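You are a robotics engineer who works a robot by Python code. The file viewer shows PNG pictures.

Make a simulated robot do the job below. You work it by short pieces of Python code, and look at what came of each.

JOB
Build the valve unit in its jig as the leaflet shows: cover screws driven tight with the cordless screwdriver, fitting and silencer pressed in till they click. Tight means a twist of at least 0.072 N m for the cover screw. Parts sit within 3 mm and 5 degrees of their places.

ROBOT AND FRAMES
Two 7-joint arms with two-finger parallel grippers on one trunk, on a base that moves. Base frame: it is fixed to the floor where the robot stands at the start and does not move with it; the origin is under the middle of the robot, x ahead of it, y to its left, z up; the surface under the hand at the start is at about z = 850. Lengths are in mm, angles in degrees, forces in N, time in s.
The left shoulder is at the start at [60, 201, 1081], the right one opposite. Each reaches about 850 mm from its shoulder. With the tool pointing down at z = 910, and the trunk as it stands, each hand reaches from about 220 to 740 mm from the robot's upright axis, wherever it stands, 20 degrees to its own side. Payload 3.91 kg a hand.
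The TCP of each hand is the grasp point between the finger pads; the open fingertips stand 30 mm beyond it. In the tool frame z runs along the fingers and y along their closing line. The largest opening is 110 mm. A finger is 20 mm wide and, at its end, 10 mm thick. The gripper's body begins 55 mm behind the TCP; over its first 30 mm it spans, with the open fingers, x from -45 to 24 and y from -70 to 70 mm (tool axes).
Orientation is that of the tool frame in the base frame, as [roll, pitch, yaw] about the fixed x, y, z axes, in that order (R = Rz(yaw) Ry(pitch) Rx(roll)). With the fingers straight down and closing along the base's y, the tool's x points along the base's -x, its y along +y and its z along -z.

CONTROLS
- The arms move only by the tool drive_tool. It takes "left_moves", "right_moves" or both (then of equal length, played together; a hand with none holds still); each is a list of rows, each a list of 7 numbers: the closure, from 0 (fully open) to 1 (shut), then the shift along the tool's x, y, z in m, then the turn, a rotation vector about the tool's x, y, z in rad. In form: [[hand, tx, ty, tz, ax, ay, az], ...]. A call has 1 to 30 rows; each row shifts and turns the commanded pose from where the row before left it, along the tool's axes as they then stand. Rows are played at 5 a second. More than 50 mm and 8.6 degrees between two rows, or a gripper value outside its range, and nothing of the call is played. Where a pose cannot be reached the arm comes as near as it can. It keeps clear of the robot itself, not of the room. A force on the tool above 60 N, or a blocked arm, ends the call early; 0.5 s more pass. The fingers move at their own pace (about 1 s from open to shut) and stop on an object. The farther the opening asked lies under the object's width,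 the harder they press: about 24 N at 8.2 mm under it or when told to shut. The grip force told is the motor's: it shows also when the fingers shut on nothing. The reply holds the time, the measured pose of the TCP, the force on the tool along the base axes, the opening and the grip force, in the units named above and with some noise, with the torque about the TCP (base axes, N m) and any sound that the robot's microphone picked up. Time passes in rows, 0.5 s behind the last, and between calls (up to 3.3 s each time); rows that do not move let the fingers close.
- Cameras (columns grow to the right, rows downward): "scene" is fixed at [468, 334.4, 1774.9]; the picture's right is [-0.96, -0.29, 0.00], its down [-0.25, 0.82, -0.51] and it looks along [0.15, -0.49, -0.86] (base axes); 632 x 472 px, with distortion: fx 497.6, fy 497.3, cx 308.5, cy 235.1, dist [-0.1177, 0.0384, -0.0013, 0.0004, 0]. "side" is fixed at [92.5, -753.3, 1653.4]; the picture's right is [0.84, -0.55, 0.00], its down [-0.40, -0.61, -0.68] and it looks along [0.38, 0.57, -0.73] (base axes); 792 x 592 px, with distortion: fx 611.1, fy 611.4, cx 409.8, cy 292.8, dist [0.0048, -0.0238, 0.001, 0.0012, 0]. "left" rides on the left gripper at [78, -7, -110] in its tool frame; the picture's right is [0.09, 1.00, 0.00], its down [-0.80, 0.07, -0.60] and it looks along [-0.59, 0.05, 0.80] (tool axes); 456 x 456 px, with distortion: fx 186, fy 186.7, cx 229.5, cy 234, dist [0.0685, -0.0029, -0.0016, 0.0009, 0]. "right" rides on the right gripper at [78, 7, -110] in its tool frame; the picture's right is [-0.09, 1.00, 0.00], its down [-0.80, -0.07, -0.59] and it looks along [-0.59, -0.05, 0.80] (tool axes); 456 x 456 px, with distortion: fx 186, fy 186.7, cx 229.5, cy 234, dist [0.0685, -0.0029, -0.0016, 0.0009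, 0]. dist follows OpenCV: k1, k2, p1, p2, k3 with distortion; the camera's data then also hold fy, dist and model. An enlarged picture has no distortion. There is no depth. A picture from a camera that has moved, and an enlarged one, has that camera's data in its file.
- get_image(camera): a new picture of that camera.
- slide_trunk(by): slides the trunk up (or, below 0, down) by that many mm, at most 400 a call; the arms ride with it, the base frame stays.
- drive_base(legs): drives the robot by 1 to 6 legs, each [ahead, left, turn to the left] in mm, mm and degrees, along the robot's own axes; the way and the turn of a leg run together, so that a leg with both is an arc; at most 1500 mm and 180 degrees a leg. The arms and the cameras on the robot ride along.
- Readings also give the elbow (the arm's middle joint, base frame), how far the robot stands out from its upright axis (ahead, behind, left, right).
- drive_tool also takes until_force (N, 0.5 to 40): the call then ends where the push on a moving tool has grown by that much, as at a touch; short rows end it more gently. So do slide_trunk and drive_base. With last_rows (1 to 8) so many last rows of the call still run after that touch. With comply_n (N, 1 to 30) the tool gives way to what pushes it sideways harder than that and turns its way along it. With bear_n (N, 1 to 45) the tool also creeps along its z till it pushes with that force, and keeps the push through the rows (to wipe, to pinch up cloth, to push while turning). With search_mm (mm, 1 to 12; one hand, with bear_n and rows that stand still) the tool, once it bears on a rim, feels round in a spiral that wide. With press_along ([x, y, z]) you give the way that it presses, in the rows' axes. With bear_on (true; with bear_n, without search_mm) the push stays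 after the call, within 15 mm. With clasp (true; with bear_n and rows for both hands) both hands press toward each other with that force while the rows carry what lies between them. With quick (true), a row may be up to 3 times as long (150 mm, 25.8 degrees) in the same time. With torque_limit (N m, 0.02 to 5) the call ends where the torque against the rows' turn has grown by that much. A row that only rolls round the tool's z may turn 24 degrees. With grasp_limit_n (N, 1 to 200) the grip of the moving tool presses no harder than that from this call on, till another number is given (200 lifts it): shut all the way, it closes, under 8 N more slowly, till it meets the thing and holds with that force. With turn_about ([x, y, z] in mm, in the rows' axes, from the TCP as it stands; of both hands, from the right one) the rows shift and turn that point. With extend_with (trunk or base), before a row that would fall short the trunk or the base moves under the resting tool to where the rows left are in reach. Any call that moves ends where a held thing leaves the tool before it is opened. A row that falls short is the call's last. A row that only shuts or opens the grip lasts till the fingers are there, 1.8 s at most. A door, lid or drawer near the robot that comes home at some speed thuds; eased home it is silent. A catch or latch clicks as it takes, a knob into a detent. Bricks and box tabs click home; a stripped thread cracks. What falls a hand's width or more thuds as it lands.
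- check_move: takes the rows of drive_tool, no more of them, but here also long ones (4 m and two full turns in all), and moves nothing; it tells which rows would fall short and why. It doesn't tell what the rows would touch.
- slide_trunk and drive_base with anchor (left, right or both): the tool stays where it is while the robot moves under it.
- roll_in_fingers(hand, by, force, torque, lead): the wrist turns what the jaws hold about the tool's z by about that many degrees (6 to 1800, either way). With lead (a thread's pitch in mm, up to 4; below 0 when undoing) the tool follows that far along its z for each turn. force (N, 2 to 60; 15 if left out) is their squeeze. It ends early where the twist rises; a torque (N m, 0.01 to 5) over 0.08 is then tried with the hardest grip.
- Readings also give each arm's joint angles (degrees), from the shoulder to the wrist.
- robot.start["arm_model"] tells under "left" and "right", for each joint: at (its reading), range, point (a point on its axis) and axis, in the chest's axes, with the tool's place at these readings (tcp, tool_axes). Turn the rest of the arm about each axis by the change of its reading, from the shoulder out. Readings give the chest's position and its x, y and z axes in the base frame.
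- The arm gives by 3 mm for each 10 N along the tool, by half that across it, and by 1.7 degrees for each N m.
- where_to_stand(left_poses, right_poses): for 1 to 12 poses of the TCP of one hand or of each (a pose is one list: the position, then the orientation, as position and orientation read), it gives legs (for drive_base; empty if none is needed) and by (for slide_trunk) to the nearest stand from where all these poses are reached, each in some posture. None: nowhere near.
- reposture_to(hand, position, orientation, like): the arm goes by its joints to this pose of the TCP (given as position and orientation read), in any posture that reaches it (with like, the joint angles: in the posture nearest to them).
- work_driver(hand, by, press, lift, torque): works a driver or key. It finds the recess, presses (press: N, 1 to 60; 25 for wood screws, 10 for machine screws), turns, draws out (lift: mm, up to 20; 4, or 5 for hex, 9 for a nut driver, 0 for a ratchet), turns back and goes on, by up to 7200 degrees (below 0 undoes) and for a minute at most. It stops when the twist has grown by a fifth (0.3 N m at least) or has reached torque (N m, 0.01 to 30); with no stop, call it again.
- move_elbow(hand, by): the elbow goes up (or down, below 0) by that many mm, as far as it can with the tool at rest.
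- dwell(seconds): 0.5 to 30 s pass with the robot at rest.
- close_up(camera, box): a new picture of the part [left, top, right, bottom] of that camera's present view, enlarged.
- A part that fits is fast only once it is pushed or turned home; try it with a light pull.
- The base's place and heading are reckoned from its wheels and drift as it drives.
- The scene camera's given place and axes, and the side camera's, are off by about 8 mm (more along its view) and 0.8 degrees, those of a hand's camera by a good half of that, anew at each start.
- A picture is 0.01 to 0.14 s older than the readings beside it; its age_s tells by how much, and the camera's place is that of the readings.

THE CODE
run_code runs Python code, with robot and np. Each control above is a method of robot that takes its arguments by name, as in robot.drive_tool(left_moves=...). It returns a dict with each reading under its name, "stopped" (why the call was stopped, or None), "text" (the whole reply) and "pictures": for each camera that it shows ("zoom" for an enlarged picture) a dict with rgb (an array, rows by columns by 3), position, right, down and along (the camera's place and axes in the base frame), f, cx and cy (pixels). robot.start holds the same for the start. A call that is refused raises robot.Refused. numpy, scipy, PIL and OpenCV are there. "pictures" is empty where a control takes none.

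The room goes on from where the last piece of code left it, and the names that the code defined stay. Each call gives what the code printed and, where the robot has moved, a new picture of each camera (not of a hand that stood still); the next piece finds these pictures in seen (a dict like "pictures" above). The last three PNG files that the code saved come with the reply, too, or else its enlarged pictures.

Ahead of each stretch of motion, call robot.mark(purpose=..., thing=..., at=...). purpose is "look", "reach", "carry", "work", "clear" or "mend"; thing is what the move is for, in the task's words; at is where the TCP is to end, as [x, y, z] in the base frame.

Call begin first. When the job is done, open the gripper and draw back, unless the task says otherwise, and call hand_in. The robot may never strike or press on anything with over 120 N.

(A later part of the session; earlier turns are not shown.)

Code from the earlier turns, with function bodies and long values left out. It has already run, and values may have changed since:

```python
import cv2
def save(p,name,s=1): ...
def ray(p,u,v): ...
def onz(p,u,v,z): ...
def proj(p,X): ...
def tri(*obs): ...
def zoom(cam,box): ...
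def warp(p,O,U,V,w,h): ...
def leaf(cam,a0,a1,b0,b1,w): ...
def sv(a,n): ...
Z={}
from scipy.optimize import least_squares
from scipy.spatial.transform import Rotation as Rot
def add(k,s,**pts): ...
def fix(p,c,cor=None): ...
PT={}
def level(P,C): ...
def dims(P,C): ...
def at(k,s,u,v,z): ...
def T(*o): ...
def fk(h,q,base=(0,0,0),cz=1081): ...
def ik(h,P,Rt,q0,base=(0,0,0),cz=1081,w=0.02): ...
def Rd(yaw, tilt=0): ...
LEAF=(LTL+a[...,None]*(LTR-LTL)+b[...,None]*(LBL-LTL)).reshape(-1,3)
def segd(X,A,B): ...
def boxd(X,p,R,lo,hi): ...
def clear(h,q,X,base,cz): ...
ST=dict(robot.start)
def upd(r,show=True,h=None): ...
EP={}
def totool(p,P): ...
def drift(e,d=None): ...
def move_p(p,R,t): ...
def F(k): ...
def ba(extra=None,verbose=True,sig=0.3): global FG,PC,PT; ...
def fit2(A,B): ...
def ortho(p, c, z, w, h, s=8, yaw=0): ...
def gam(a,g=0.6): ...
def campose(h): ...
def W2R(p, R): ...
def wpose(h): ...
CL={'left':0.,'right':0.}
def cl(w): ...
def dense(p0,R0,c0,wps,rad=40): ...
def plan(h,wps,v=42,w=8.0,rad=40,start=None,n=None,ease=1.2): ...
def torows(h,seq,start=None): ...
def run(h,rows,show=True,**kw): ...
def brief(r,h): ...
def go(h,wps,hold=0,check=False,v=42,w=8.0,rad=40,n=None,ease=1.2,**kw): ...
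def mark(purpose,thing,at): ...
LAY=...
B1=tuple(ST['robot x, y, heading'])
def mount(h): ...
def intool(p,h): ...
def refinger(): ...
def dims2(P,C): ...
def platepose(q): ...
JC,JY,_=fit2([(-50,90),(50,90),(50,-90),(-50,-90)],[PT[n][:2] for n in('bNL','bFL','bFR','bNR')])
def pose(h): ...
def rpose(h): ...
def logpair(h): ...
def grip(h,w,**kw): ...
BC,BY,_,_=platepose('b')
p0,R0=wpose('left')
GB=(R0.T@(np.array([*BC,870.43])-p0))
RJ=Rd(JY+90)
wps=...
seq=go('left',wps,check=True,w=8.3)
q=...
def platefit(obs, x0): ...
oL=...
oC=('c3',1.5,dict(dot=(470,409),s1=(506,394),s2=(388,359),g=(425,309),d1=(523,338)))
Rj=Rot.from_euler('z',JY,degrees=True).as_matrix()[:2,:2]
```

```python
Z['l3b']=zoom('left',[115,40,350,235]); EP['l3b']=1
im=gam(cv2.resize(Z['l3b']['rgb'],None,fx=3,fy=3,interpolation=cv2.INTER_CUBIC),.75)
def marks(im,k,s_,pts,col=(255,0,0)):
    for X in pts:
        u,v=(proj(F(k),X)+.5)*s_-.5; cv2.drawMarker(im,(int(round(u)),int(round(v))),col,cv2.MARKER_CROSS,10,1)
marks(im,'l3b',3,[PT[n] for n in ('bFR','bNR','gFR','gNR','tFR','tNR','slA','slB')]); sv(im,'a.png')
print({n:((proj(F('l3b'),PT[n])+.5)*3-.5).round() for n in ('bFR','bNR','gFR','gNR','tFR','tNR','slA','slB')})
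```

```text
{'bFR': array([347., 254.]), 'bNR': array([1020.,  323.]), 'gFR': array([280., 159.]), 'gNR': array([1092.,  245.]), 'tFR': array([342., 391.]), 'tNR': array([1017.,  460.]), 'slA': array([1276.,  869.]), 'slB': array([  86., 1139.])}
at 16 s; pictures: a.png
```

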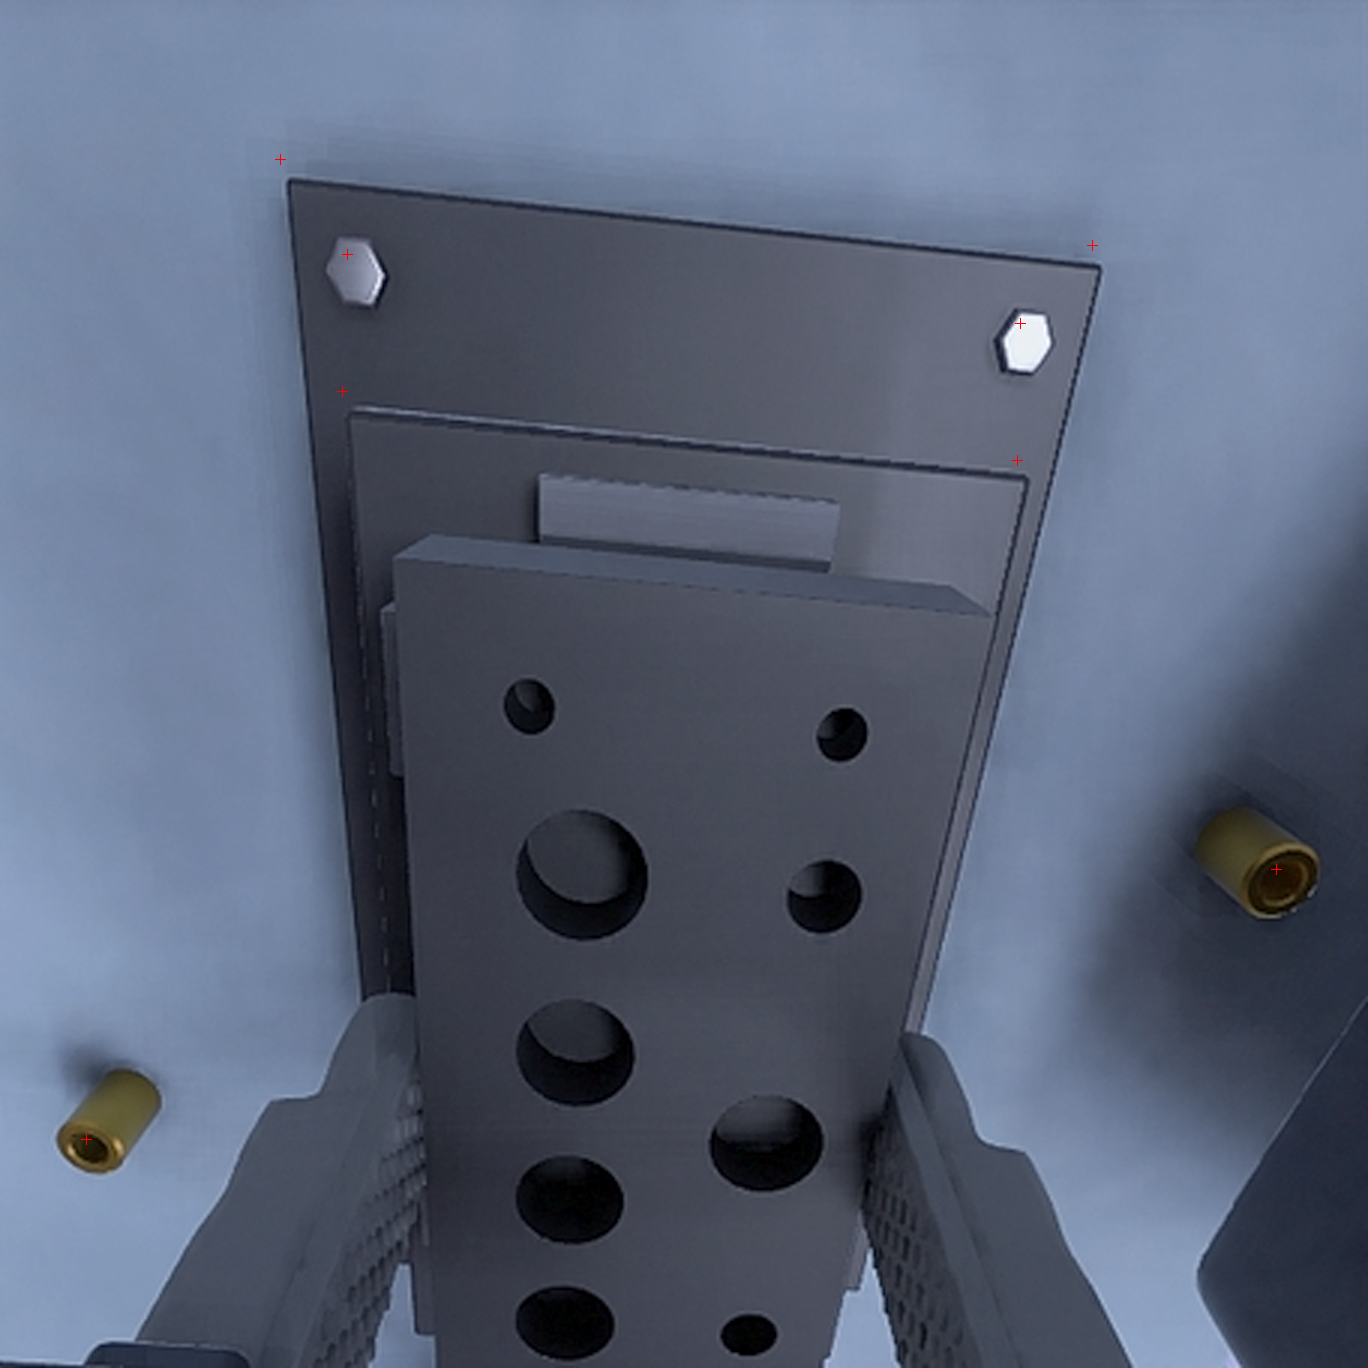

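```python
add('l3b',3,bFR=(353,271),bNR=(1027,342),gFR=(289,180),gNR=(1101,267),tFR=(350,415),tNR=(1027,480),slA=(1282,881),slB=(90,1148))
add('c3',1.5,bFL=(200,583),bNL=(543,689),slA=(850,396),tFL=(252,485),tNL=(553,570),hb_g=(425,309),hb_d1=(523,338))
add('l3',2.5,hb_g=(433,984),hb_d1=(621,997))
refinger(); s=ba(dims2)
JC,JY,_=fit2([(-50,90),(50,90),(50,-90),(-50,-90)],[PT[n][:2] for n in('bNL','bFL','bFR','bNR')]); print(JC,JY,PT['tNL'],PT['slB'],PT['hb_g'])
for o in ([oL],[oL,oC]): print(platefit(o,[*JC,953,0,0,JY]))
print(wpose('left')[0])
```

```text
{'c': array([ 2.76,  4.6 ,  0.06,  0.13, -0.59,  0.71]), 's': array([-0.38, -3.46, -6.96,  0.53, -0.14, -0.27]), 'l': array([ 1.58,  0.33,  1.8 , -0.  ,  0.23,  0.3 ]), 'r': array([ 2.25,  1.07, -5.  , -0.64, -0.24, -0.17])} {0: array([0., 0., 0.]), 1: array([-0.65, -0.16, -0.03])} [ 9.63 55.74 30.08]
finger res 0.16
c3 0.26(bNL 0.4) c_body 0.09(b_r 0.2) c_cov 0.14(c_dot 0.2) c_drv 0.25(filt 0.4) c_jig 0.47(tFL 0.8) c_mid 0.14(slB 0.3) c_sl3 0.29(slC 0.3) c_tray 0.31(purple 0.5) l1_jig 0.51(tNL 1.2) l1_tray 0.23(green 0.4) l2_body 0.08(b_s4 0.1) l3 0.06(hb_g 0.1) l3b 0.36(gNR 0.5) l_drv 0.57(filt 0.9) l_jig 0.64(tNL 1.7) r_cov 0.13(c_dot 0.3) r_jig 0.36(gNR 0.6) r_tray 0.37(purple 1.0) s_cov 0.09(c_b 0.2) s_drv 0.33(filt 0.4) s_jig 0.35(gFR 0.6) s_mid 0.09(m_d2 0.2) s_tray 0.20(purple 0.4)
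l [ 222.8   62.5 1325. ] [-0.05  0.06 -0.09  0.13 -0.02  0.05]
l [ 323.6 -199.1 1389.5] [ 0.11 -0.03 -0.15 -0.11  0.05  0.07]
l [ 438.6 -144.9 1075.7] [-0.17 -0.41  0.23  0.1  -0.05 -0.06]
l [ 856.5   51.4 1054.1] [-0.14  0.03 -0.09 -0.01 -0.06 -0.01]
r [ 280.  -257.5 1233.7] [ 0.04  0.08 -0.08 -0.07 -0.01 -0.05]
[434.55 -65.1 ] -1.2858171543628263 [394.86  10.26 909.04] [552.07  -8.08 873.47] [444.97 -35.04 952.69]
(array([433.83, -67.48, 953.12,   0.57,   0.53,  -1.57]), np.float64(0.2))
(array([433.88, -67.43, 953.01,   0.69,   0.31,  -1.69]), np.float64(0.32))
[433.64 -66.39 966.41]
at 16 s; pictures: none, as the robot has not moved
```

```python
def placepose(h,cur,tgt):
    # cur,tgt: [x,y,z,roll,pitch,yaw] of the held part; returns the TCP pose that brings cur to tgt
    p,R=wpose(h); Rc=Rot.from_euler('xyz',cur[3:],degrees=True).as_matrix(); Rt=Rot.from_euler('xyz',tgt[3:],degrees=True).as_matrix()
    D=Rt@Rc.T; return np.array(tgt[:3])+D@(p-np.array(cur[:3])),D@R
cur,_=platefit([oL,oC],[*JC,953,0,0,JY])
P,R=placepose('left',cur,[*JC,931,0,0,JY]); print(P)
r=go('left',[(P+[0,0,12],R,None,3),(P+[0,0,-2.5],R)],v=4,until_force=6)
Z['c4']=zoom('scene',[340,255,445,360]); Z['l4']=zoom('left',[115,40,350,275]); EP['l4']=1
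def show(k,n,s_=1.5,g=.75,pts=()):
    im=gam(cv2.resize(Z[k]['rgb'],None,fx=s_,fy=s_,interpolation=cv2.INTER_CUBIC),g); marks(im,k,s_,pts); sv(im,n); return im
show('c4','a.png');show('l4','b.png',2);
```

```text
[434.24 -63.9  944.38]
[18.3] left W[434.26 -63.9  948.45] ori[-179.8, -0.4, -91.0] F[-1.5, 0.2, -2.1] T[0.0, 0.09, -0.07] w57.9 g24.3 q[-45.8, 36.3, -63.8, 145.4, 48.5, 17.4, 60.4] elb[348.8, -104.0, 1453.8] chest z 1145.4 stop:stopped in row 8 (left hand): the force on the tool changed by as much as was asked; the commanded pose now lies on the row's line, as far along as the tool got ["left joints allow a turn about the tool's z of: [340.0, -140.0]", "stopped in row 8 (left hand): the force on the tool changed by as much as was asked; the commanded pose now lies on the row's line, as far along as the tool got"] {}
at 18 s; pictures: scene, left, side, a.png, b.png
```

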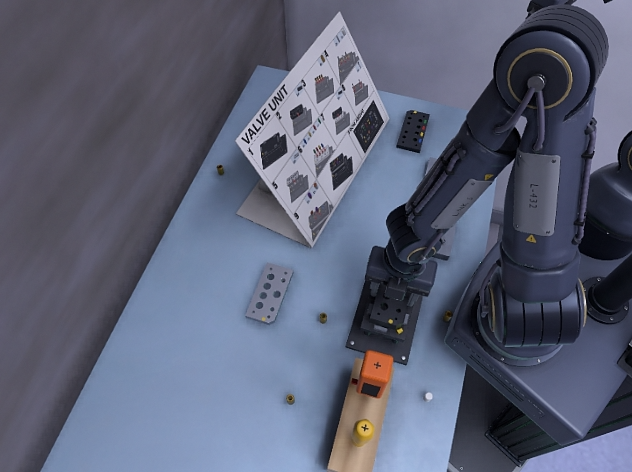

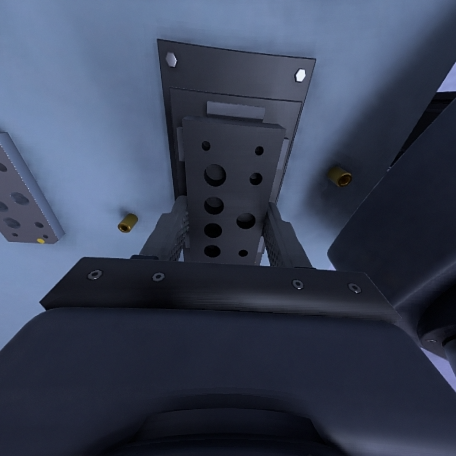

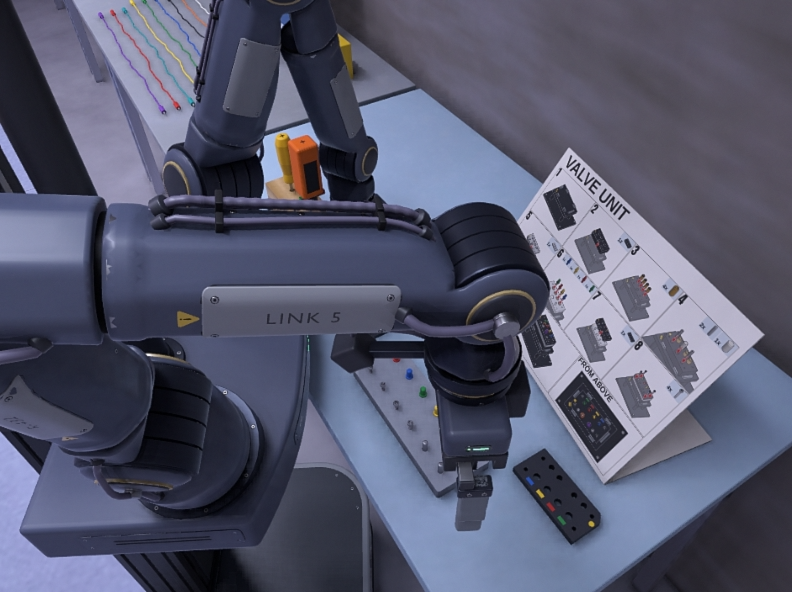

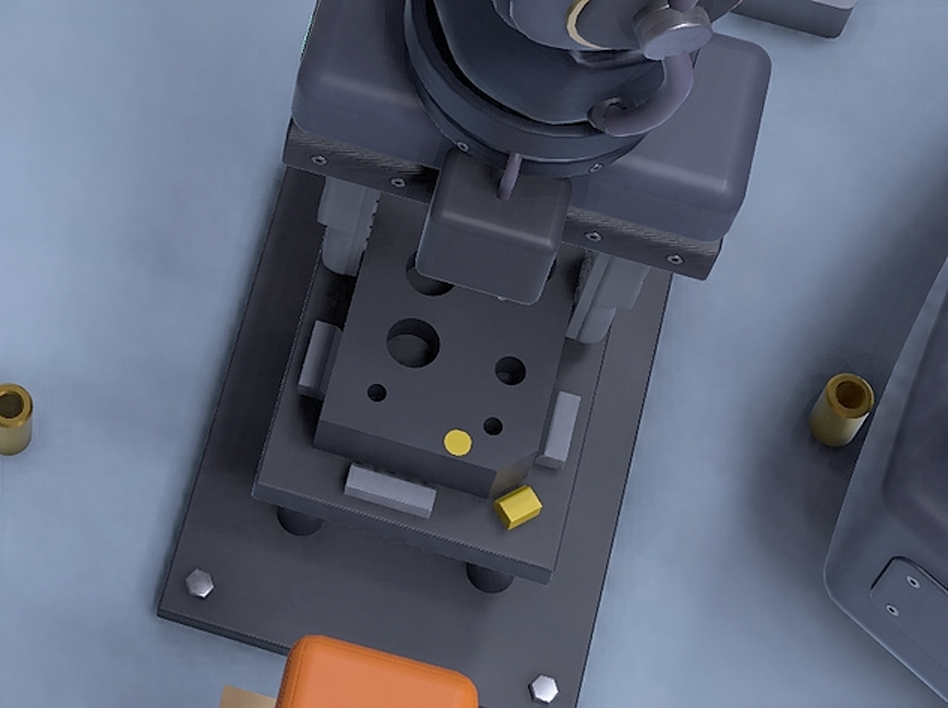

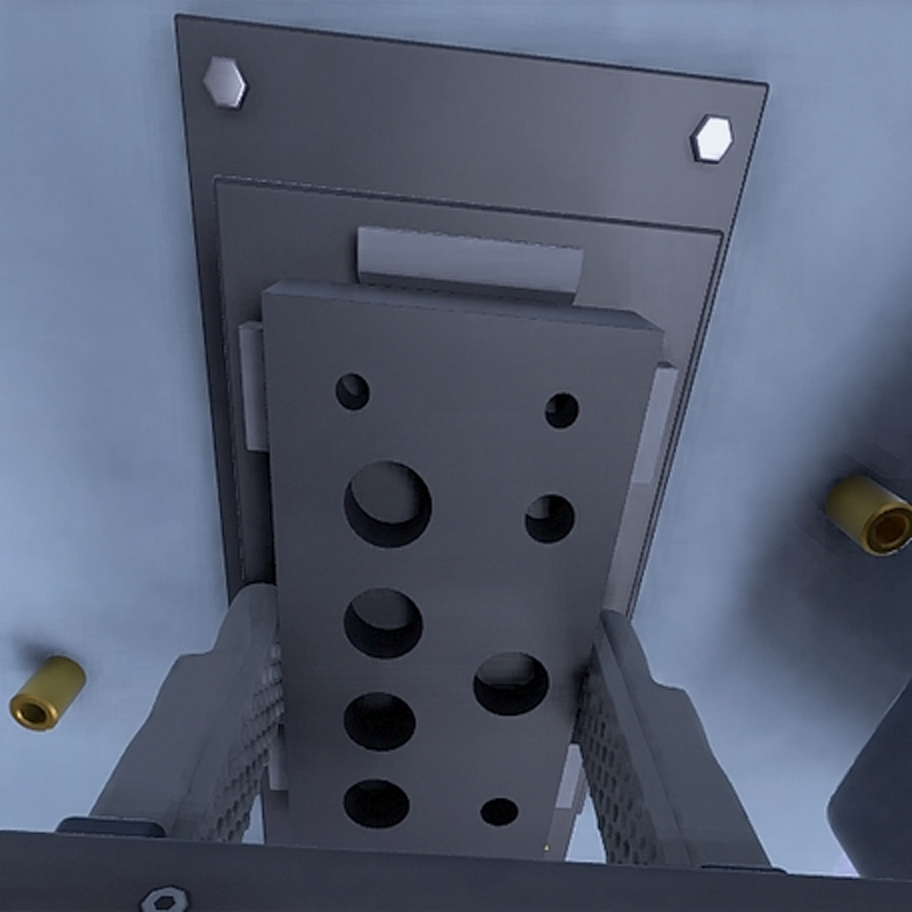

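```python
oL=('l4',2,dict(s3=(352,391),s4=(562,410),b=(387,503),y=(383,622),r=(379,721),g=(376,803),f=(511,683),d2=(549,517),d1=(499,811)))
oC=('c4',1.5,dict(dot=(457,442),s1=(493,426),s2=(377,392),g=(413,342),d1=(510,370)))
add('l4',2,bFR=(223,82),bNR=(715,138),gFR=(176,15),gNR=(768,85),slB=(32,713),hb2_g=(376,803),hb2_d1=(499,811))
add('c4',1.5,hb2_g=(413,342),hb2_d1=(510,370))
s=ba(dims2)
JC,JY,_=fit2([(-50,90),(50,90),(50,-90),(-50,-90)],[PT[n][:2] for n in('bNL','bFL','bFR','bNR')]); print(JC,JY,PT['tNL'],PT['slB'])
for o in ([oL],[oL,oC]): print(platefit(o,[*JC,935,0,0,JY]))
Rj=Rot.from_euler('z',JY,degrees=True).as_matrix()[:2,:2]
print('guide outer top',[(Rj.T@(at('l4',2,u,v,916)[:2]-JC)) for u,v in [(358,228),(583,251)]])
print('guide inner foot',[(Rj.T@(at('l4',2,u,v,911)[:2]-JC)) for u,v in [(360,285),(574,305)]])
print('far guide top',[(Rj.T@(at('c4',1.5,u,v,916)[:2]-JC)) for u,v in [(350,466),(436,490),(346,484),(432,508)]])
```

```text
{'c': array([ 2.99,  4.38, -0.06,  0.12, -0.59,  0.71]), 's': array([-0.56, -3.75, -7.08,  0.52, -0.13, -0.26]), 'l': array([ 1.56,  0.31,  1.69, -0.01,  0.23,  0.3 ]), 'r': array([ 2.25,  1.07, -5.17, -0.65, -0.25, -0.17])} {0: array([0., 0., 0.]), 1: array([-0.64, -0.15, -0.04])} [ 9.64 55.79 30.09]
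finger res 0.16
c3 0.26(bNL 0.5) c4 0.06(hb2_d1 0.1) c_body 0.09(b_r 0.2) c_cov 0.14(c_dot 0.2) c_drv 0.24(filt 0.4) c_jig 0.47(tFL 0.8) c_mid 0.14(slB 0.3) c_sl3 0.28(slC 0.3) c_tray 0.31(purple 0.6) l1_jig 0.51(tNL 1.2) l1_tray 0.23(green 0.4) l2_body 0.08(b_s4 0.2) l3 0.07(hb_g 0.1) l3b 0.33(slA 0.5) l4 0.21(bNR 0.3) l_drv 0.56(filt 0.9) l_jig 0.65(tNL 1.7) r_cov 0.13(c_dot 0.3) r_jig 0.36(gNR 0.6) r_tray 0.37(purple 1.0) s_cov 0.09(c_b 0.2) s_drv 0.33(filt 0.5) s_jig 0.35(gFR 0.6) s_mid 0.09(m_d2 0.2) s_tray 0.20(purple 0.4)
l [ 222.8   62.5 1325. ] [-0.06  0.08 -0.12  0.13 -0.03  0.05]
l [ 323.6 -199.1 1389.5] [ 0.11 -0.   -0.2  -0.1   0.06  0.07]
l [ 438.6 -144.9 1075.7] [-0.13 -0.32  0.18  0.08 -0.03 -0.06]
l [ 439.8 -140.8 1059. ] [-0.1  -0.18  0.16  0.03 -0.04  0.01]
l [ 856.5   51.4 1054.1] [-0.18  0.05 -0.12 -0.02 -0.07 -0.01]
r [ 280.  -257.5 1233.7] [ 0.05  0.1  -0.1  -0.08 -0.01 -0.05]
[434.49 -65.14] -1.2819795675364971 [394.8   10.21 909.31] [552.01  -8.13 873.75]
(array([434.59, -65.52, 935.56,  -0.46,   0.21,  -1.02]), np.float64(0.18))
(array([434.68, -65.49, 935.49,  -0.41,  -0.11,  -1.21]), np.float64(0.22))
guide outer top [array([ 17.72, -69.98]), array([-18.23, -70.14])]
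guide inner foot [array([ 17.68, -61.84]), array([-19.03, -62.17])]
far guide top [array([17.89, 64.77]), array([-6.02, 64.36]), array([17.67, 70.1 ]), array([-6.17, 69.68])]
at 18 s; pictures: none, as the robot has not moved
```

```python
cur,_=platefit([oL,oC],[*JC,935,0,0,JY])
P,R=placepose('left',cur,[*JC,931.3,0,0,JY]); print(P)
r=go('left',[(P+[0,0,2.5],R,None,1),(P+[0,0,-2.5],R)],v=1.5,until_force=10,hold=2)
```

```text
[434.13 -63.71 944.28]
[20.0] left W[435.46 -63.09 944.38] ori[180.0, -0.1, -91.3] F[-2.3, 0.4, -2.2] T[0.01, 0.09, -0.01] w57.9 g24.3 q[-44.1, 36.7, -62.2, 145.3, 49.1, 16.6, 59.7] elb[358.3, -100.9, 1451.5] chest z 1145.4 stop:stopped in row 6 (left hand): the force on the tool changed by as much as was asked; the commanded pose now lies on the row's line, as far along as the tool got ["left joints allow a turn about the tool's z of: [340.0, -140.0]", "stopped in row 6 (left hand): the force on the tool changed by as much as was asked; the commanded pose now lies on the row's line, as far along as the tool got"] {}
at 20 s; pictures: scene, left, side
```

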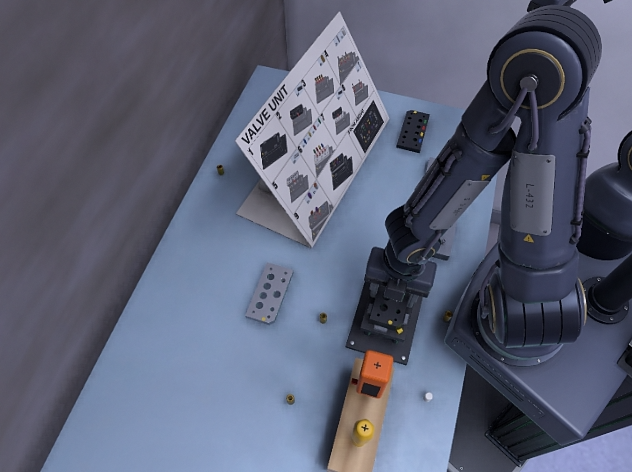

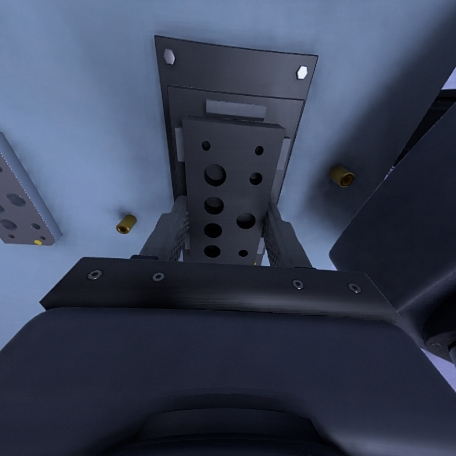

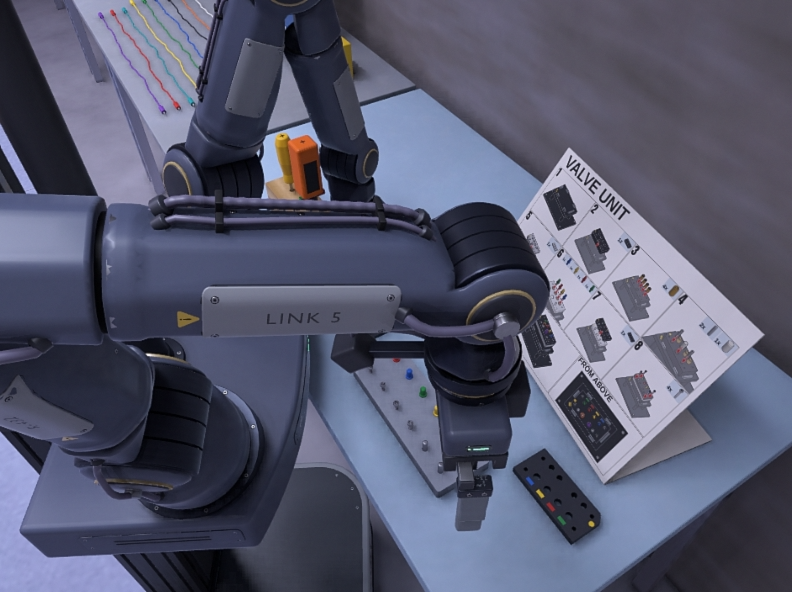

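```python
a=at('l4',2,387,546,935.5); b=at('l4',2,388,460,935.5); print('hole dia',np.linalg.norm(a-b), np.linalg.norm(at('l4',2,344,503,935.5)-at('l4',2,431,503,935.5)))
o,d=ray(F('l4'),(389+.5)/2-.5,(523+.5)/2-.5); print('depth b',935.5-(o+d*(a[1]-o[1])/d[1])[2])
a=at('l4',2,511,715,935.5); o,d=ray(F('l4'),(511+.5)/2-.5,(688+.5)/2-.5); print('depth f',935.5-(o+d*(a[1]-o[1])/d[1])[2],np.linalg.norm(at('l4',2,473,683,935.5)-at('l4',2,549,683,935.5)))
print('dowel hole',np.linalg.norm(at('l4',2,525,517,935.5)-at('l4',2,574,517,935.5)),'screw',np.linalg.norm(at('l4',2,336,391,935.5)-at('l4',2,369,391,935.5)))
print('sleeve dia',np.linalg.norm(at('c_sl3',1.5,421,337,872.5)-at('c_sl3',1.5,490,337,872.5)),'bore',np.linalg.norm(at('c_sl3',1.5,435,335,873.7)-at('c_sl3',1.5,475,335,873.7)))
SD=at('c_far',1.5,363,332,873.7); print(SD)
for nm,a,b in [('TL',(359,13),(171,265)),('BL',(197,245),(310,458))]: print(nm,T(('s_leaf',1,*a),('c_leaf',1,*b)))
print('wall/table edge',at('c_far',1.5,372,0,850.5),at('c_far',1.5,0,678,850.5))
RD=Rd(105,-48); print(RD)
def tcp_for_corner(R,c): return np.array(c)-R@np.array([-9.5,0,30])
PD=tcp_for_corner(RD,[SD[0],SD[1],864.0]); print(PD)
p0,R0=wpose('left'); CL['left']=cl(74)
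HD=PD+[0,0,32]+np.array([-.26,.97,0])*12
wps=[(p0+[0,0,50],R0,cl(74),30),([620,-20,1010],Rd(98,-20),cl(50),80),([830,-50,990],Rd(105,-42),cl(36),80),(HD+[-12,60,25],RD,cl(34),40),(HD,RD,cl(34))]
seq=go('left',wps,check=True)
STRUT=np.array([[x,-275,z] for x in np.arange(700,790,10) for z in np.arange(850,1100,10) if z-850<(790-x)*6])
q=np.array(ST['left_joint angles']); OBST=np.vstack([LEAF,STRUT])
for p,R,c in seq+[(PD,RD,0)]:
    q,e=ik('left',p,R,q,B1,1146); d=clear('left',q,OBST,B1,1146); print(p.round(),q.round(),min(d,key=d.get),min(d.values()).round(),fk('left',q,B1,1146)[2][3].round())
CL['left']=cl(40)
```

```text
hole dia 14.371738382078485 14.413921009068773
depth b 11.10613841269128
depth f 10.167832141401504 14.710689426449461
dowel hole 8.221265710576345 screw 5.019274941373821
sleeve dia 14.196737312803211 bore 8.220978070765685
[ 882.15 -293.16  873.7 ]
TL (array([ 765.35, -185.6 , 1115.07]), [0.21, 0.21])
BL (array([ 618.78, -157.  ,  855.92]), [0.46, 0.46])
wall/table edge [ 935.1  -420.76  850.5 ] [ 940.09 -179.47  850.5 ]
[[ 0.17 -0.97  0.19]
 [-0.65 -0.26 -0.72]
 [ 0.74  0.   -0.67]]
[ 878.02 -277.77  891.13]
17 rows every row is in reach
[435. -63. 962.] [-53.  37. -71. 145.  45.  23.  64.] body 194.0 [ 326. -112. 1455.]
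[453. -59. 995.] [-63.  37. -86. 141.  38.  33.  67.] body 199.0 [ 294. -108. 1462.]
[493. -50. 999.] [-52.  33. -84. 135.  38.  36.  63.] body 180.0 [ 328.  -85. 1463.]
[ 533.  -40. 1003.] [-41.  31. -79. 128.  40.  40.  60.] body 167.0 [ 360.  -68. 1458.]
[ 573.  -32. 1005.] [-30.  31. -73. 121.  43.  45.  56.] cam 153.0 [ 390.  -58. 1448.]
[ 614.  -28. 1006.] [-20.  34. -68. 113.  48.  50.  54.] cam 133.0 [ 420.  -52. 1433.]
[ 656.  -27. 1006.] [-12.  37. -63. 105.  52.  56.  53.] cam 119.0 [ 448.  -48. 1416.]
[ 697.  -31. 1003.] [ -5.  40. -58.  96.  57.  60.  54.] cam 111.0 [ 475.  -43. 1395.]
[737. -37. 999.] [  1.  45. -54.  88.  61.  64.  55.] cam 107.0 [ 499.  -38. 1371.]
[778. -45. 994.] [  7.  49. -51.  79.  66.  67.  58.] cam 101.0 [ 522.  -31. 1345.]
[813. -65. 987.] [ 11.  53. -47.  70.  70.  69.  61.] cam 94.0 [ 540.  -27. 1318.]
[837. -97. 978.] [ 11.  58. -45.  64.  73.  68.  64.] cam 78.0 [ 550.  -36. 1297.]
[ 848. -135.  967.] [ 10.  61. -43.  61.  75.  66.  67.] cam 64.0 [ 555.  -50. 1282.]
[ 856. -174.  957.] [  9.  65. -41.  57.  77.  63.  69.] body 54.0 [ 558.  -65. 1267.]
[ 864. -213.  945.] [  8.  68. -40.  53.  78.  61.  71.] body 45.0 [ 562.  -79. 1249.]
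[ 872. -251.  930.] [  7.  73. -40.  47.  78.  58.  76.] fore 37.0 [ 564.  -96. 1225.]
[ 875. -266.  923.] [  6.  75. -40.  43.  78.  58.  78.] fore 24.0 [ 564. -102. 1214.]
[ 878. -278.  891.] [  8.  81. -39.  38.  79.  56.  79.] fore 14.0 [ 568. -105. 1182.]
at 20 s; pictures: scene, side
```

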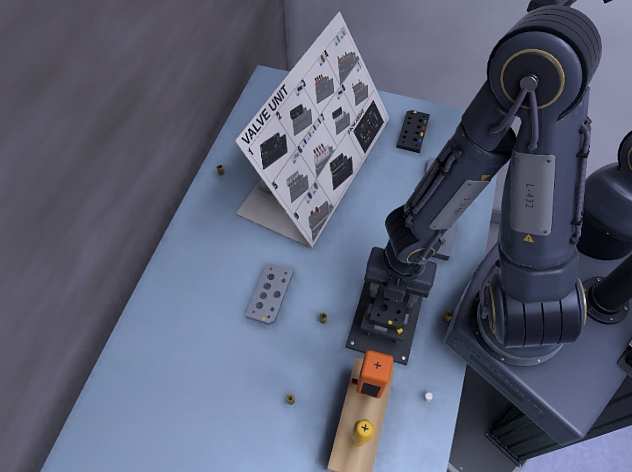

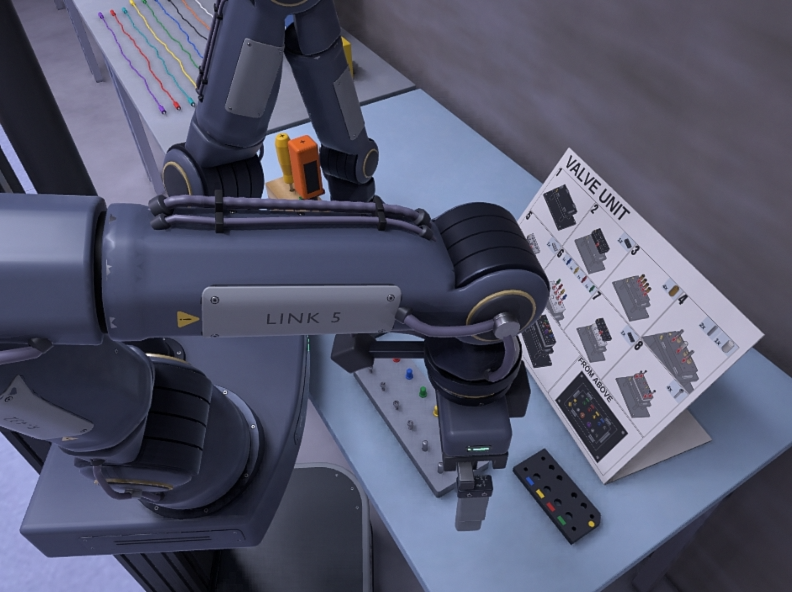

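```python
RD=Rd(104,-55); PD=tcp_for_corner(RD,[SD[0],SD[1],864.0]); print(PD)
for q0 in ([0,81,-70,38,110,56,79],[8,81,-39,38,79,56,79],[20,75,-10,38,50,56,79],[30,75,20,38,10,50,90]):
    q,e=ik('left',PD,RD,q0,B1,1146); print(q.round(),round(e,1),{k:round(v) for k,v in clear('left',q,OBST,B1,1146).items()},fk('left',q,B1,1146)[2][3].round())
mark('clear','valve body',p0+[0,0,50])
r=grip('left',74)
mark('reach','far sleeve',PD)
p0,R0=wpose('left')
WD=np.array([850,-150,955.])
wps=[(p0+[0,0,50],R0,cl(74),30),([620,-20,1010],Rd(96,-22),cl(55),80),([815,-40,985],Rd(103,-48),cl(38),70),(WD,RD,cl(34))]
r=go('left',wps)
q=ST['left_joint angles']; print({k:round(v) for k,v in clear('left',q,OBST,B1,1146).items()})
q,e=ik('left',PD,RD,q,B1,1146); print(q.round(),{k:round(v) for k,v in clear('left',q,OBST,B1,1146).items()})
Z['c5']=zoom('scene',[340,255,445,360]); show('c5','a.png');
```

```text
[ 877.52 -274.61  888.99]
[  5.  88. -64.  38. 112.  68.  72.] 0.0 {'up': 142, 'fore': 13, 'wr': 81, 'neck': 74, 'body': 33, 'cam': 78} [ 559. -135. 1146.]
[ 11.  81. -34.  38.  84.  58.  71.] 0.0 {'up': 159, 'fore': 31, 'wr': 82, 'neck': 74, 'body': 33, 'cam': 78} [ 574.  -88. 1174.]
[20. 78. -6. 38. 54. 49. 75.] 0.0 {'up': 179, 'fore': 48, 'wr': 79, 'neck': 74, 'body': 33, 'cam': 78} [ 585.  -37. 1174.]
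[30. 80. 27. 38. 15. 43. 87.] 0.0 {'up': 201, 'fore': 62, 'wr': 69, 'neck': 74, 'body': 33, 'cam': 78} [ 588.   15. 1146.]
[21.4] left W[436.48 -62.72 943.62] ori[-179.6, 0.0, -90.8] F[-0.1, 0.1, -0.3] T[-0.03, 0.0, 0.01] w74.2 g0.1 q[-43.7, 36.7, -61.7, 145.3, 49.7, 15.9, 59.7] elb[356.8, -102.7, 1451.4] chest z 1145.4 stop:None ["left joints allow a turn about the tool's z of: [340.0, -140.0]"] {'left_mean force': [-0.7, 0.07, 0.02]}
[25.4] left W[ 849.34 -151.76  954.92] ori[179.6, -55.4, -75.8] F[-0.3, -0.1, -0.6] T[0.01, -0.02, 0.05] w34.2 g0.1 q[15.8, 62.6, -34.3, 59.9, 79.6, 66.7, 59.4] elb[565.9, -27.4, 1262.7] chest z 1145.9 stop:None ["left joints allow a turn about the tool's z of: [230.0, -110.0]"] {}
{'up': 239, 'fore': 145, 'wr': 155, 'neck': 109, 'body': 68, 'cam': 68}
[ 12.  81. -32.  38.  82.  57.  71.] {'up': 160, 'fore': 32, 'wr': 82, 'neck': 74, 'body': 33, 'cam': 78}
at 25 s; pictures: scene, left, side, a.png
```

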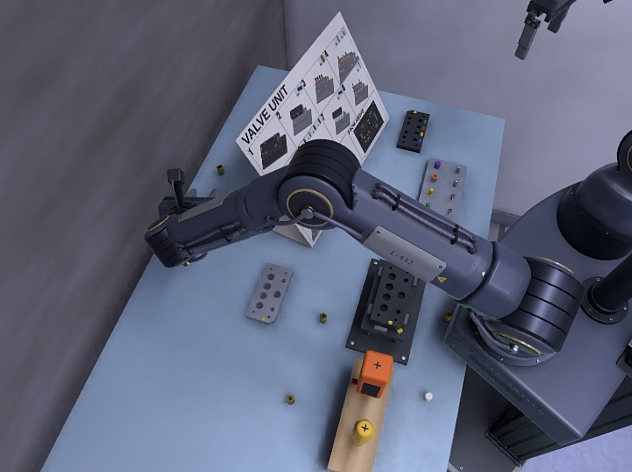

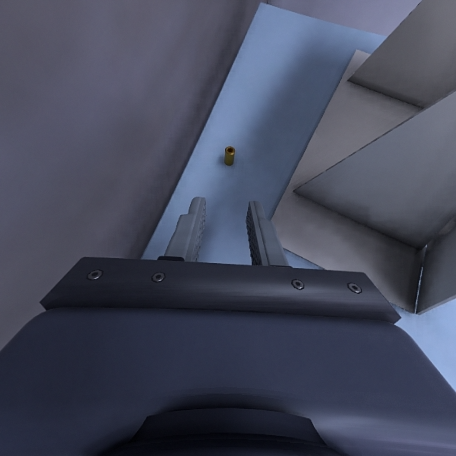

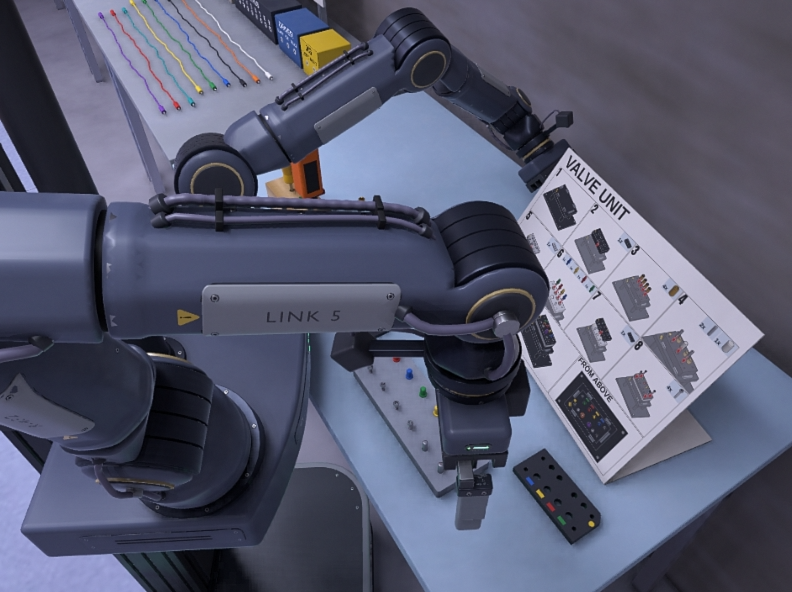

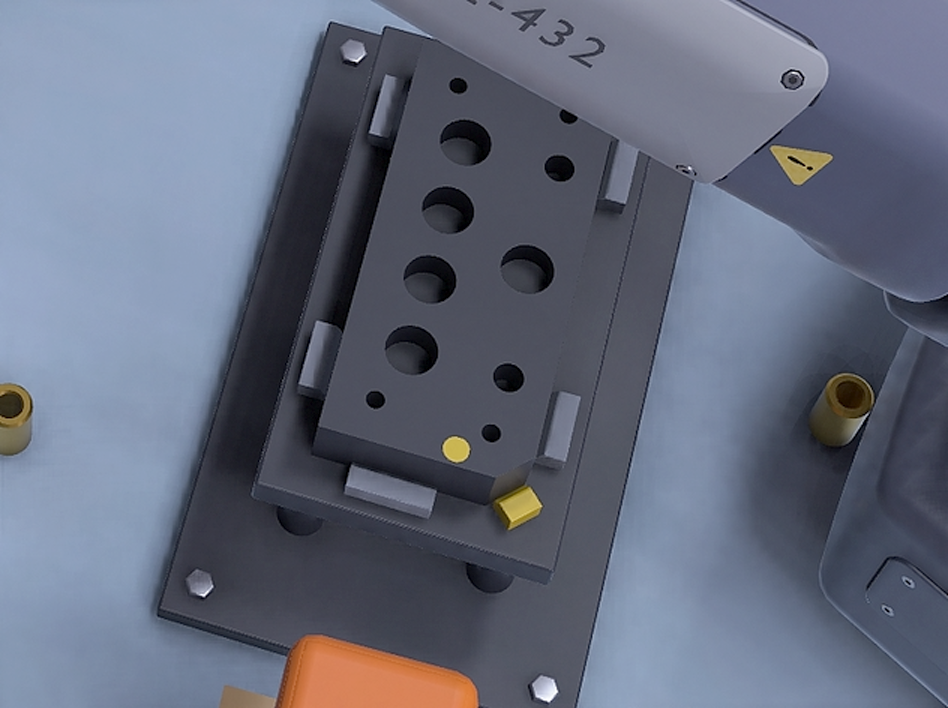

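```python
Z['l5']=zoom('left',[190,120,270,200]); EP['l5']=1; show('l5','a.png',1.5,.7,[SD]);
Z['l5f']=seen['left']; EP['l5f']=1
print('strut tip',at('l5f',1,293,191,853),'strut foot at leaflet',at('l5f',1,420,250,853),'foot plate',at('l5f',1,282,248,853))
o,d=ray(F('l5f'),455,91); A=at('l5f',1,293,191,853);B=at('l5f',1,420,250,853); n=np.cross(B-A,[0,0,1]); print('strut upper edge',o+d*((A-o)@n)/(d@n))
oC=('c5',1.5,dict(dot=(456,449),s1=(491,433),s2=(375,399),g=(411,350),r=(429,279),y=(448,210),b=(465,142),d1=(508,378),f=(527,269),d2=(559,168),s3=(458,86)))
print(fit2([LAY[n] for n in oC[2]],[at('c5',1.5,*oC[2][n],931.3)[:2] for n in oC[2]]), ST['robot x, y, heading'])
```

```text
strut tip [ 780.29 -275.47  853.  ] strut foot at leaflet [ 609.09 -240.08  853.  ] foot plate [ 778.85 -188.17  853.  ]
strut upper edge [ 738.53 -266.84  998.59]
(array([434.77, -64.85]), np.float64(-1.0985912064281413), np.float64(0.24999764118985013)) [99.3, -143.0, -29.6]
at 25 s; pictures: a.png
```

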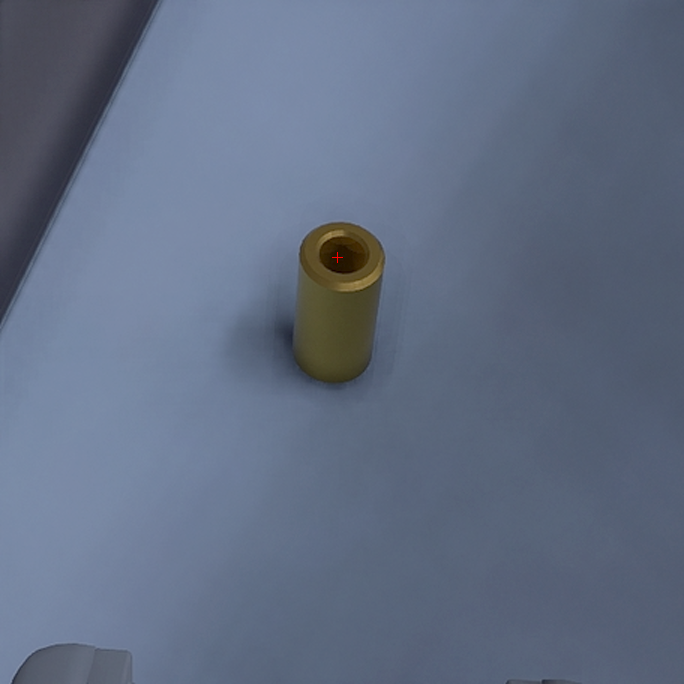

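```python
SD=at('l5',1.5,342,252,873.7); print(SD)
PD=tcp_for_corner(RD,[SD[0],SD[1],864.3])+RD[:,2]*0+np.array([.24,-.97,0])*0.5
r=go('left',[(PD+[-3,12,28],RD,None,22),(PD,RD)],v=28,hold=1)
q=ST['left_joint angles']; print({k:round(v) for k,v in clear('left',q,OBST,B1,1146).items()})
Z['l6']=zoom('left',[190,175,270,255]); EP['l6']=1; show('l6','a.png',1.5,.7,[SD]); print(PD)
Z['c6']=zoom('scene',[170,130,275,209]); show('c6','b.png');
```

```text
[ 881.75 -294.43  873.7 ]
[27.6] left W[ 877.58 -276.78  888.69] ori[-180.0, -54.9, -76.0] F[-0.3, -0.2, -0.1] T[0.03, 0.01, 0.02] w34.2 g0.0 q[12.0, 80.3, -32.4, 39.0, 81.6, 57.1, 70.4] elb[573.5, -88.1, 1178.2] chest z 1147.2 stop:None ["left joints allow a turn about the tool's z of: [240.0, -100.0]"] {}
{'up': 161, 'fore': 34, 'wr': 82, 'neck': 75, 'body': 33, 'cam': 79}
[ 877.25 -276.36  889.29]
at 28 s; pictures: scene, left, side, a.png, b.png
```

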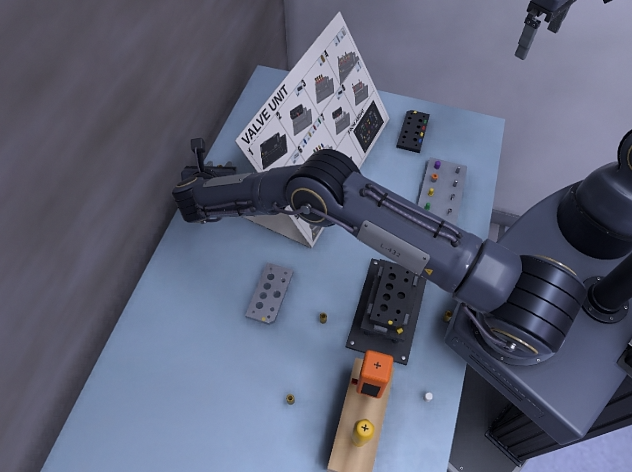

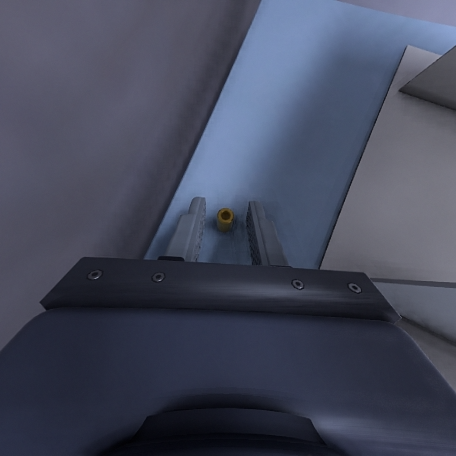

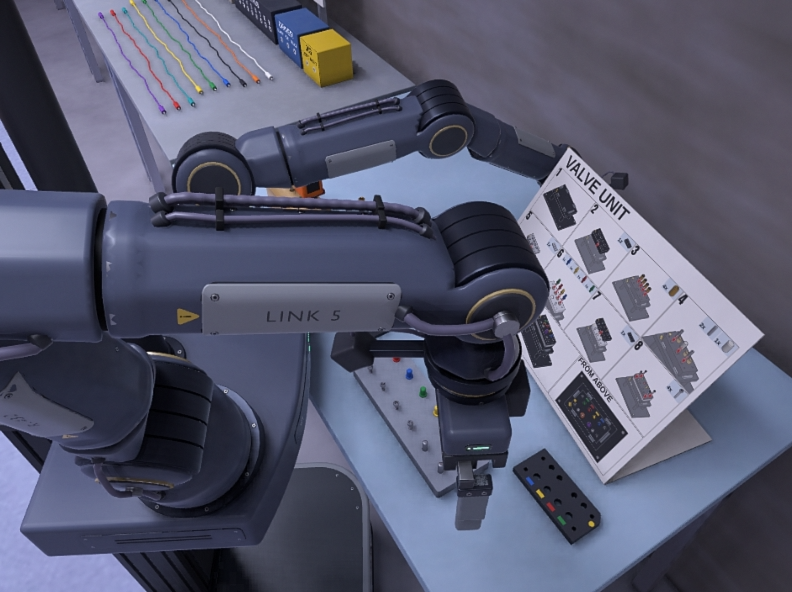

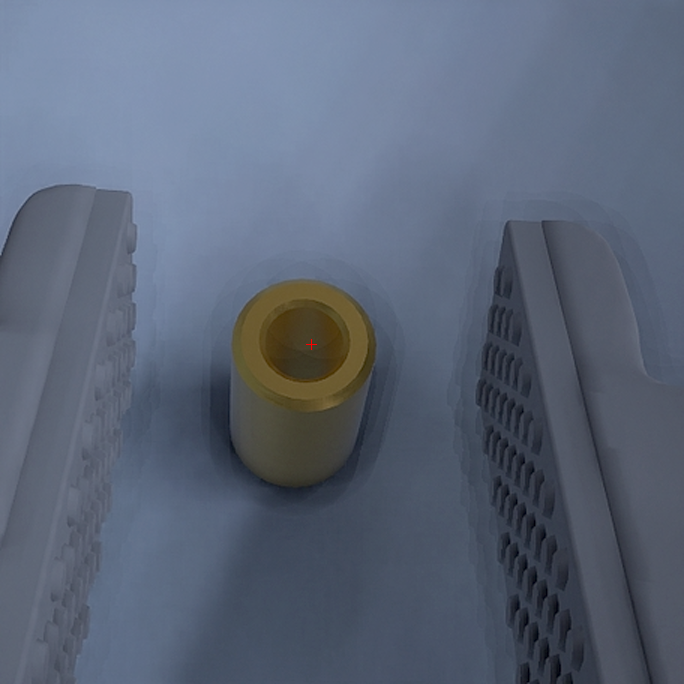

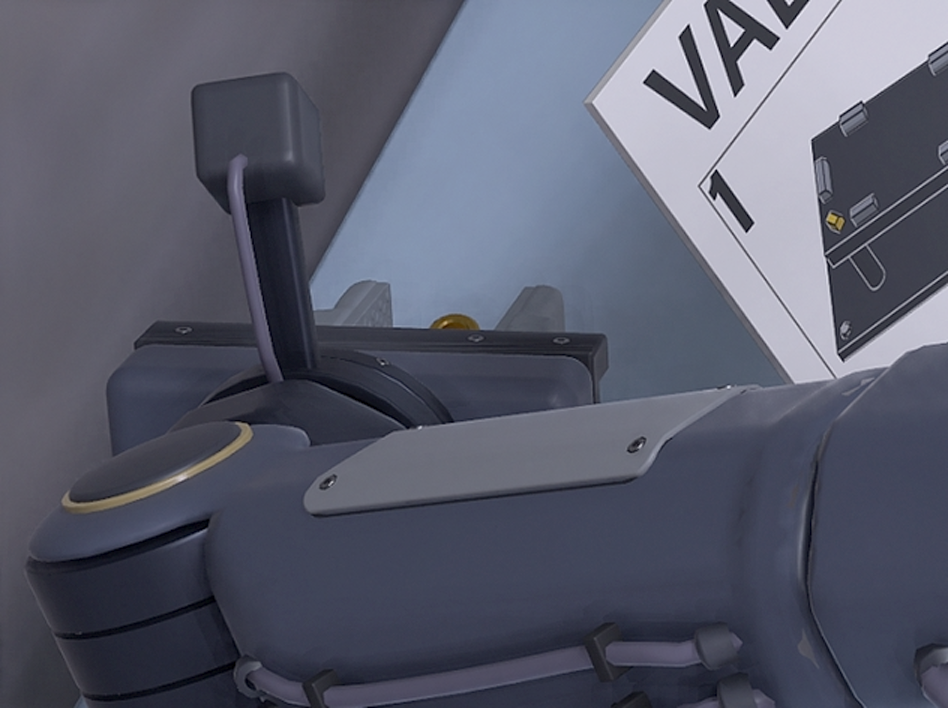

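```python
p0,R0=wpose('left'); S_=at('l6',1.5,305,340,873.7); print(S_,R0.T@(S_-p0))
r=grip('left',2)
Z['l7']=zoom('left',[190,175,270,255]); EP['l7']=1; show('l7','a.png',1.5,.7,[S_]);
HB=np.array([434.7,-64.95]); HY=-1.15
def hole(n,z=931.3): return np.array([*(HB+Rot.from_euler('z',HY,degrees=True).as_matrix()[:2,:2]@LAY[n]),z])
p0,R0=wpose('left'); GS=R0.T@(S_-p0); AX=R0.T@[0,0,1.]
RI=Rot.from_euler('z',-104+10,degrees=True).as_matrix()@R0
PI=hole('g')+[0,0,23+8]-RI@GS; print(PI)
def Rz(a): return Rot.from_euler('z',a,degrees=True).as_matrix()
wps=[(p0+[-2,8,35],R0,None,20),([850,-140,960],R0,None,60),([760,-30,1000],Rz(-20)@R0,None,70),(PI+[30,0,45],Rz(5)@RI,None,35),(PI,RI)]
seq=go('left',wps,check=True)
DRV=np.array([[PT['drv'][0]+a,PT['drv'][1]+b,z] for a in(-22,0,22) for b in (-22,0,22) for z in range(920,1080,10)])
q=np.array(ST['left_joint angles'])
for p,R,c in seq:
    q,e=ik('left',p,R,q,B1,1146); d=clear('left',q,np.vstack([OBST,DRV]),B1,1146); print(p.round(),q.round(),min(d,key=d.get),min(d.values()).round(),fk('left',q,B1,1146)[2][3].round())
```

```text
[ 882.46 -294.67  873.7 ] [-1.52 -0.47 23.79]
[28.5] left W[ 877.4  -276.6   888.56] ori[179.9, -54.8, -76.0] F[-0.2, 0.6, -0.2] T[0.03, 0.0, 0.0] w12.7 g24.2 q[11.9, 80.2, -32.4, 39.0, 81.6, 57.1, 70.5] elb[573.8, -87.1, 1177.0] chest z 1147.2 stop:None ["left joints allow a turn about the tool's z of: [240.0, -100.0]"] {'left_mean force': [0.06, 0.06, 0.06]}
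[463.73 -28.36 977.16]
19 rows every row is in reach
[ 876. -273.  905.] [ 11.  78. -33.  41.  81.  58.  71.] body 32.0 [ 573.  -86. 1190.]
[ 871. -245.  930.] [ 11.  73. -33.  48.  81.  60.  68.] body 52.0 [ 571.  -74. 1221.]
[ 863. -206.  941.] [ 12.  68. -34.  53.  80.  62.  65.] body 57.0 [ 569.  -56. 1241.]
[ 854. -168.  952.] [ 14.  64. -34.  58.  80.  65.  61.] cam 63.0 [ 567.  -38. 1258.]
[ 838. -133.  963.] [ 16.  61. -35.  62.  78.  69.  58.] cam 70.0 [ 562.  -20. 1274.]
[ 817. -100.  975.] [ 19.  58. -36.  63.  74.  76.  54.] cam 93.0 [ 560.   -3. 1282.]
[792. -70. 986.] [ 21.  56. -37.  65.  70.  82.  50.] up 108.0 [ 555.   11. 1292.]
[760. -46. 995.] [ 21.  53. -38.  68.  65.  88.  44.] up 110.0 [ 549.   21. 1304.]
[ 733.  -35. 1001.] [ 22.  52. -39.  70.  60.  92.  39.] up 112.0 [ 545.   24. 1310.]
[ 706.  -30. 1004.] [ 21.  51. -39.  71.  55.  96.  34.] up 114.0 [ 542.   23. 1316.]
[ 676.  -29. 1007.] [ 19.  49. -40.  75.  49.  97.  28.] up 117.0 [ 537.   18. 1325.]
[ 646.  -29. 1009.] [ 17.  48. -40.  78.  43.  98.  23.] up 121.0 [ 530.   13. 1335.]
[ 617.  -29. 1012.] [ 14.  46. -40.  82.  37.  98.  18.] up 125.0 [ 523.    7. 1346.]
[ 587.  -29. 1014.] [ 12.  44. -40.  87.  31.  97.  13.] body 116.0 [ 514.    1. 1358.]
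[ 557.  -29. 1017.] [  9.  42. -40.  92.  26.  95.   9.] body 97.0 [ 504.   -5. 1370.]
[ 527.  -29. 1019.] [  5.  40. -40.  97.  20.  93.   6.] body 81.0 [ 492.  -11. 1382.]
[ 501.  -28. 1017.] [  2.  39. -39. 101.  15.  90.   3.] body 69.0 [ 484.  -17. 1389.]
[473. -28. 991.] [  2.  41. -38. 107.  13.  83.   0.] body 57.0 [ 490.  -25. 1383.]
[464. -28. 977.] [  2.  43. -37. 108.  13.  81.  -1.] body 54.0 [ 496.  -30. 1376.]
at 29 s; pictures: scene, left, side, a.png
```

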